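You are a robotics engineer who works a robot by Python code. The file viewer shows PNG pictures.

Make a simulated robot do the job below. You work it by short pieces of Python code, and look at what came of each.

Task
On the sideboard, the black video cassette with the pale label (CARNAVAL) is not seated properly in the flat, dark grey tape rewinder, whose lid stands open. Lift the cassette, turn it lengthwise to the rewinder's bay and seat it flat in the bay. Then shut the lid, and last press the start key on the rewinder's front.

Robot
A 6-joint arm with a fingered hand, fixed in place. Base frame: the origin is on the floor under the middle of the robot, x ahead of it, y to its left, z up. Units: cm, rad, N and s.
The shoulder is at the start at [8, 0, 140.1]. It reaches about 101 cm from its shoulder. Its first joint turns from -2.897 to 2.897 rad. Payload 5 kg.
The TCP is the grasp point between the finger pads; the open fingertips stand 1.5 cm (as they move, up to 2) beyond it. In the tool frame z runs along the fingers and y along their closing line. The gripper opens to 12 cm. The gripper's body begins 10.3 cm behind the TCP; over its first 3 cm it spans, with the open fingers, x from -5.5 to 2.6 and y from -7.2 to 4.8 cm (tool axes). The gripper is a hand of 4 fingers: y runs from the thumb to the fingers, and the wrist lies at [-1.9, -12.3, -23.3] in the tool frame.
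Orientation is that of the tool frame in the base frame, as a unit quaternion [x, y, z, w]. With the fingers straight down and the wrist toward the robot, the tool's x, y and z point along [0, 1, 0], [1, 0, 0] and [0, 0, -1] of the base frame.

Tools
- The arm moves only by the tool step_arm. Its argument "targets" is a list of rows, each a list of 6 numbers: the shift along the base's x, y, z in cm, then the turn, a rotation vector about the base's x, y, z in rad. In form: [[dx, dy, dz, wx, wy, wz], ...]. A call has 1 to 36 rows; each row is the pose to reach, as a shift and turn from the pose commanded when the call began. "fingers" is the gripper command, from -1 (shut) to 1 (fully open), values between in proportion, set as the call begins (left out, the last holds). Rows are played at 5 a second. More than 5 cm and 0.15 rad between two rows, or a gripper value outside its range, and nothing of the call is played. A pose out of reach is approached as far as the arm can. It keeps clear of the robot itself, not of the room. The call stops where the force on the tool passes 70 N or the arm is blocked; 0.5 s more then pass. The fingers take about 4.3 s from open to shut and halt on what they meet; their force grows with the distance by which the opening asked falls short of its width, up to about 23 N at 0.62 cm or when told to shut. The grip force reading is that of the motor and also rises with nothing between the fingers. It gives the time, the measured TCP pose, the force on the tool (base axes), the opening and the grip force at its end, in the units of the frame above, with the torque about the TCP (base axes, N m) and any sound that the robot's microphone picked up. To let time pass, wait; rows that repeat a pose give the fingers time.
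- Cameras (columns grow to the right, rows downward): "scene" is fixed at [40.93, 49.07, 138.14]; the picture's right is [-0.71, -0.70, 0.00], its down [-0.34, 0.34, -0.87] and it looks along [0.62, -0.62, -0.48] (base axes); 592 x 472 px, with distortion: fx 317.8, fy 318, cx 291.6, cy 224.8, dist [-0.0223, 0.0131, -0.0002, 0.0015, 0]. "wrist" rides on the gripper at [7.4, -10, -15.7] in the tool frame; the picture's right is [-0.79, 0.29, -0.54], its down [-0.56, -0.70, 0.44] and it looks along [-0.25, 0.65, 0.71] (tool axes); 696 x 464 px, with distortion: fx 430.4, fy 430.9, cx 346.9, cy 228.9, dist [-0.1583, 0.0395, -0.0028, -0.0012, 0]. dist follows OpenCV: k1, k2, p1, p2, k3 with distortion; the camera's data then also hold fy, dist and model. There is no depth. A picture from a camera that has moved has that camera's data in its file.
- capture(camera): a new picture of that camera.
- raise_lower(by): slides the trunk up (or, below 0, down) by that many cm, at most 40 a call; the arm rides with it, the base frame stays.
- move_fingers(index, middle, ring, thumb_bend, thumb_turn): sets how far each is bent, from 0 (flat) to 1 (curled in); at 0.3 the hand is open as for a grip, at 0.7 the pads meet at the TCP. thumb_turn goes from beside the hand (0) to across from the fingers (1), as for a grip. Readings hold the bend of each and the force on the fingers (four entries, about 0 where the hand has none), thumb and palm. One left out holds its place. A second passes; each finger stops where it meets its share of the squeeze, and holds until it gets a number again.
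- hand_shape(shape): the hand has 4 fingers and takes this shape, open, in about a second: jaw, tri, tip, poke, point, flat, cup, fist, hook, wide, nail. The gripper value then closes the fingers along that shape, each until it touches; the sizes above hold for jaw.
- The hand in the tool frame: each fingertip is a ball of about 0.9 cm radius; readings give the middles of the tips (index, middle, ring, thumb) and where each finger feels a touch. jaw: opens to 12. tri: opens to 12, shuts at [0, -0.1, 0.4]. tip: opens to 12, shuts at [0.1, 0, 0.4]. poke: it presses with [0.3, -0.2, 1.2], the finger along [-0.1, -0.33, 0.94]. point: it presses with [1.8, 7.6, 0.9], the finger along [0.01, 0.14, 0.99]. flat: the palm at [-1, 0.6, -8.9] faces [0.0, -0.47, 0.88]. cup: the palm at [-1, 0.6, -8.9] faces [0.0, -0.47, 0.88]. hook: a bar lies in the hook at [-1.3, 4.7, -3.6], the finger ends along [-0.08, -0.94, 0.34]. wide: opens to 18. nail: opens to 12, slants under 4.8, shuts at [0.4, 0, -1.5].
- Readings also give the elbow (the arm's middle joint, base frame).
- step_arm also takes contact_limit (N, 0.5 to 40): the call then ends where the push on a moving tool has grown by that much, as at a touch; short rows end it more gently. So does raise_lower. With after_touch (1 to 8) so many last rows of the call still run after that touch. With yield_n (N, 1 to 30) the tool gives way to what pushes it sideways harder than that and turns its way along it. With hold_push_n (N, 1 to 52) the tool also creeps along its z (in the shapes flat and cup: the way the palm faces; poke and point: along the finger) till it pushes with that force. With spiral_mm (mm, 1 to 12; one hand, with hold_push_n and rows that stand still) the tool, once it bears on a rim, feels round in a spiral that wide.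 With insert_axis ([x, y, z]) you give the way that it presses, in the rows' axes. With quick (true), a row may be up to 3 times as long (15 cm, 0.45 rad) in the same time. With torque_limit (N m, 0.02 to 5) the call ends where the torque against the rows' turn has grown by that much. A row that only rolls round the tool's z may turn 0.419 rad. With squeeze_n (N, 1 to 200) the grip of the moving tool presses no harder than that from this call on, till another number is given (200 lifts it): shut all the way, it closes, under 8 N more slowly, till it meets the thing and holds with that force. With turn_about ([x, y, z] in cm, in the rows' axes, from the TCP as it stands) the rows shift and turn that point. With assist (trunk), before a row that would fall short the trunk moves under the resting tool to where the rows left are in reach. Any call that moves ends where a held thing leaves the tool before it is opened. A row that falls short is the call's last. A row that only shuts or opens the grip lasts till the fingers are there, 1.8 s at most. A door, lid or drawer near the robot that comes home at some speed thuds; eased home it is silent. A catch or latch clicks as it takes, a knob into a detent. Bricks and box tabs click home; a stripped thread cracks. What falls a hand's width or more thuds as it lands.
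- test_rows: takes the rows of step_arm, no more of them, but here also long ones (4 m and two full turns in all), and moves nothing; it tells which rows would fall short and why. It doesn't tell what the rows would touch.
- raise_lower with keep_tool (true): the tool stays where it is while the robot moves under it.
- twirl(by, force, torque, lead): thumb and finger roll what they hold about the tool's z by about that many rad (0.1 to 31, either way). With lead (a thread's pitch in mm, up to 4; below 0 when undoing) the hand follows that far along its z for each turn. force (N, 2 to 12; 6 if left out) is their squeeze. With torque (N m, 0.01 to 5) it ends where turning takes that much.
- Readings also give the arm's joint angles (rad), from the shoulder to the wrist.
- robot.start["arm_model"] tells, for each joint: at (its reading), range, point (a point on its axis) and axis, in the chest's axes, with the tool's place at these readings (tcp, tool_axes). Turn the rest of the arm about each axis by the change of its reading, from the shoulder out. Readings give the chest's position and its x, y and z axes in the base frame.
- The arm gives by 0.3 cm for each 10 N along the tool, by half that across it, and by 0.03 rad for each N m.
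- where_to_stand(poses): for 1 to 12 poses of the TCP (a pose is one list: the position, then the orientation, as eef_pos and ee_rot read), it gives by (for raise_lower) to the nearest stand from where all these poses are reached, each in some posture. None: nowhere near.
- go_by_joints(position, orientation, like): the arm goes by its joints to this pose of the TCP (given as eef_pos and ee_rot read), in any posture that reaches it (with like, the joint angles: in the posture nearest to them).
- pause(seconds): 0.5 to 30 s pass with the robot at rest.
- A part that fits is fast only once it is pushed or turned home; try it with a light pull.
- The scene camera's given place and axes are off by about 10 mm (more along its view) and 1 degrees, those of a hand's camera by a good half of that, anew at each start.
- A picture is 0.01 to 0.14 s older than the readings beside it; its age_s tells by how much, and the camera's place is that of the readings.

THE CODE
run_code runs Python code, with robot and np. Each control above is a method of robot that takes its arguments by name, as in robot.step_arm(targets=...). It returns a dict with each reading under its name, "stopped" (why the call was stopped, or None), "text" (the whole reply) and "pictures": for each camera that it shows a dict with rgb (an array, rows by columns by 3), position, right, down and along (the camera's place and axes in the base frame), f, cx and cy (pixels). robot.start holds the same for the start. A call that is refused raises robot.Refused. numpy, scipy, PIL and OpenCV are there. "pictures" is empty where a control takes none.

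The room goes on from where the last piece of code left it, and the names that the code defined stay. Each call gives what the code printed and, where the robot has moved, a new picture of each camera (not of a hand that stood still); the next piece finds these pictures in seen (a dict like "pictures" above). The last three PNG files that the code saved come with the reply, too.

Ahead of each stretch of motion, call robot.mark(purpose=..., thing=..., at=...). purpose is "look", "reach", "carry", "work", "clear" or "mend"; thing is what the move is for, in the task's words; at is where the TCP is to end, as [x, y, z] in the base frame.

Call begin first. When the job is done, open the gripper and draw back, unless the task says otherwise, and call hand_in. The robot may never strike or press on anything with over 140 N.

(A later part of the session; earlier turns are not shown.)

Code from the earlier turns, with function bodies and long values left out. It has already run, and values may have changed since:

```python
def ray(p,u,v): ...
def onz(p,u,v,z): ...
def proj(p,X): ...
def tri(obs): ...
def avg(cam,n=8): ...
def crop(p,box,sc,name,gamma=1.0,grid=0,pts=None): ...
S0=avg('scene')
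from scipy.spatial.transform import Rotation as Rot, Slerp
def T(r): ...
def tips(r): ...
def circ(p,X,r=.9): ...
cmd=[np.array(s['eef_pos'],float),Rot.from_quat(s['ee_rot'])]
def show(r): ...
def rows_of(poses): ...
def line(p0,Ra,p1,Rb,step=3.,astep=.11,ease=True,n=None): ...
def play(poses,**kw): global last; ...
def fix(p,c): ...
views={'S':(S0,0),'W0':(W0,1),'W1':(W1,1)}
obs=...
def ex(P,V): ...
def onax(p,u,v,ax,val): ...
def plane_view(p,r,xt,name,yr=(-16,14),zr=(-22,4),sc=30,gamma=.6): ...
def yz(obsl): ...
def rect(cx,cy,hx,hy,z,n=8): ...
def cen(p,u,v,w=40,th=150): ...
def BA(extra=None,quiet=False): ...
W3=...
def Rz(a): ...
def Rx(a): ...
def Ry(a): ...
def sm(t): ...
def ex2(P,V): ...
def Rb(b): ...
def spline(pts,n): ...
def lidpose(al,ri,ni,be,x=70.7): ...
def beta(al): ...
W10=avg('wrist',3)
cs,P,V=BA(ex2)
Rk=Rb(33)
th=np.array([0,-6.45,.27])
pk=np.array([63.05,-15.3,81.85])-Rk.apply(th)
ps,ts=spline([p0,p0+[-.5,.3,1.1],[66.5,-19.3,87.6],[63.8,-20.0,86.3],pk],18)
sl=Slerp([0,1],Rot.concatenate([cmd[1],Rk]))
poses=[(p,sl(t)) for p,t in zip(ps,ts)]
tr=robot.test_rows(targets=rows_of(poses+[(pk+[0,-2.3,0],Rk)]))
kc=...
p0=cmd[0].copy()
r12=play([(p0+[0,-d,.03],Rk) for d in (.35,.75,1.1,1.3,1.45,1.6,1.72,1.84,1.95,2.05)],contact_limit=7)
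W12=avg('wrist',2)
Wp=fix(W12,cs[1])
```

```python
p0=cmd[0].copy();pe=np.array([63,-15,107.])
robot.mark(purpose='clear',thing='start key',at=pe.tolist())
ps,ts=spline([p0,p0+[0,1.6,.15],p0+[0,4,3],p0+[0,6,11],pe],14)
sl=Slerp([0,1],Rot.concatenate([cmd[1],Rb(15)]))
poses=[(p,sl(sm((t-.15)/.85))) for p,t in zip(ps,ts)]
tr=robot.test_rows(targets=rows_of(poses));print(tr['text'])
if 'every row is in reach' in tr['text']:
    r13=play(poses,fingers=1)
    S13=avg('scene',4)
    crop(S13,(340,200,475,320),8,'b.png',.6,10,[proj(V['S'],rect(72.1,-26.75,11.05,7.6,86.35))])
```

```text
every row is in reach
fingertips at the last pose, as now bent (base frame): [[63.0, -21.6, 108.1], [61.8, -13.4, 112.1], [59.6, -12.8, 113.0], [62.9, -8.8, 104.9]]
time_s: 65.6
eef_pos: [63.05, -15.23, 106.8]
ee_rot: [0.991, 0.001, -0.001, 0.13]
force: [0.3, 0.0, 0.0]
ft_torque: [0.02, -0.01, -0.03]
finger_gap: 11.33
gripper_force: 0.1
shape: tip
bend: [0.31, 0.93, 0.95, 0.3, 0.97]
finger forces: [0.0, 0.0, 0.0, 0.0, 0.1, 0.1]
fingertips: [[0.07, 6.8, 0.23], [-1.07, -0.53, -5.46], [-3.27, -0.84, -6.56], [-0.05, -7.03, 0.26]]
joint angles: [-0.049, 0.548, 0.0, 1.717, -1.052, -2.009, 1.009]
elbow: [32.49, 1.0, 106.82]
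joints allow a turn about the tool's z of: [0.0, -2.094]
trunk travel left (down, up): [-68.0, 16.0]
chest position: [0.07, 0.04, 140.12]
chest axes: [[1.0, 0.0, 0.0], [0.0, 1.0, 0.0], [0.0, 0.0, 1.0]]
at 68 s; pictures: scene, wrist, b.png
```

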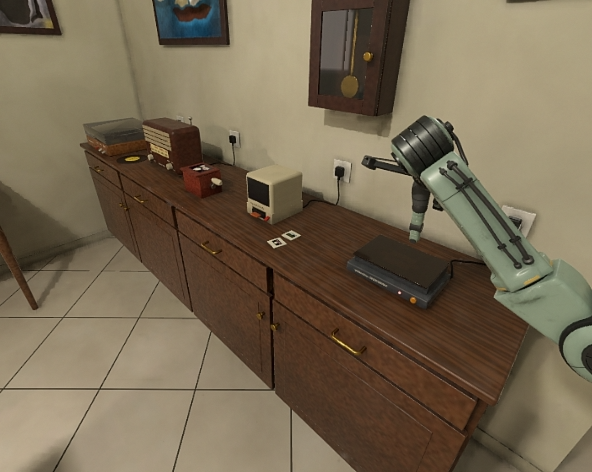

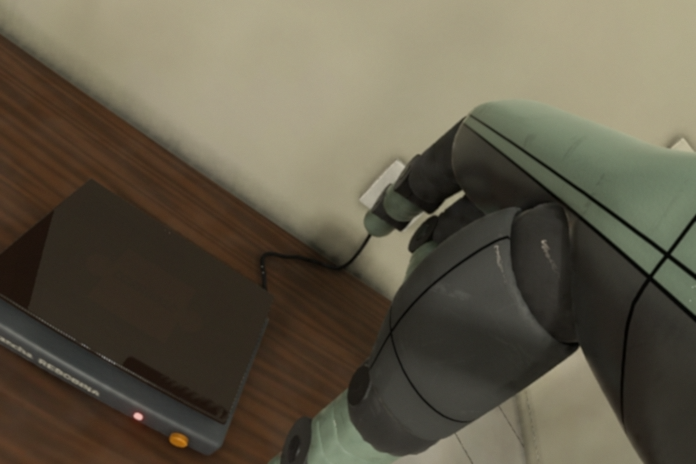

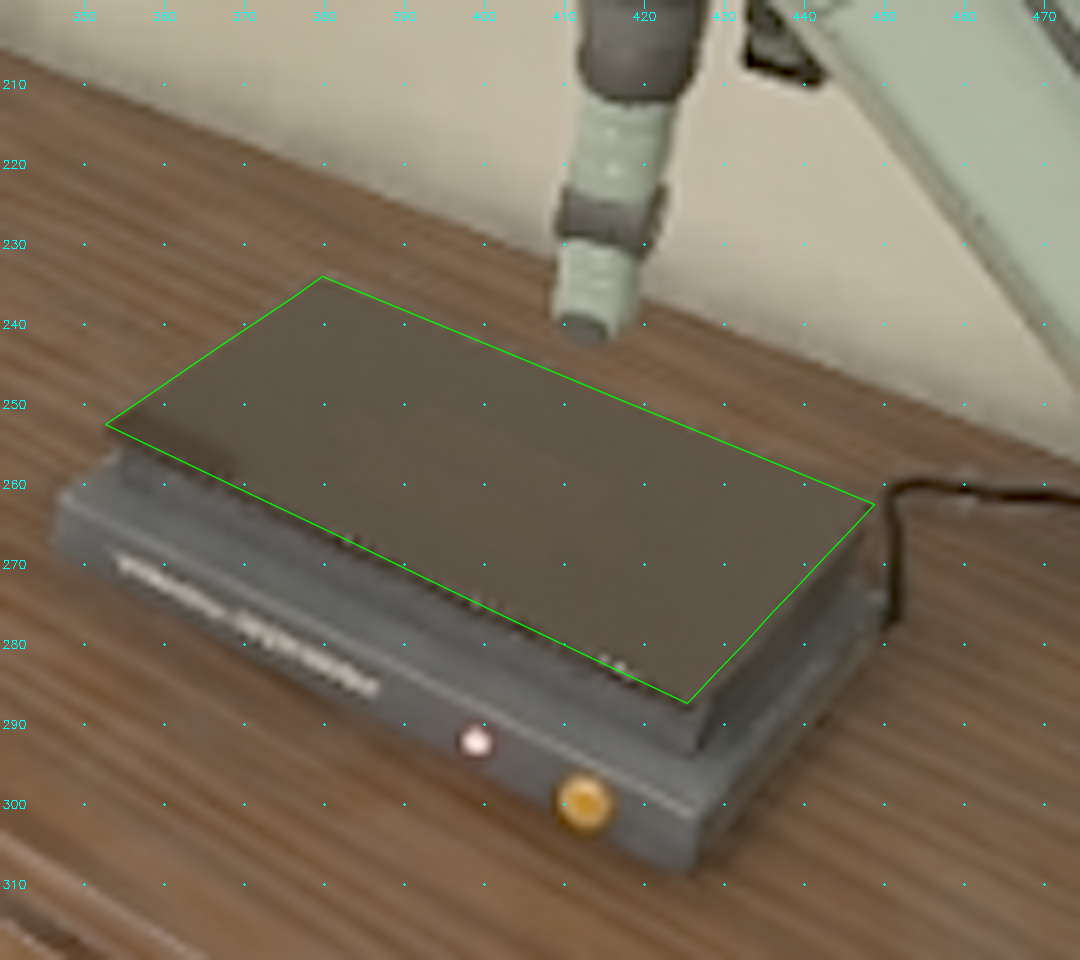

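Request:
hand_in()

```text
Handed in.
```

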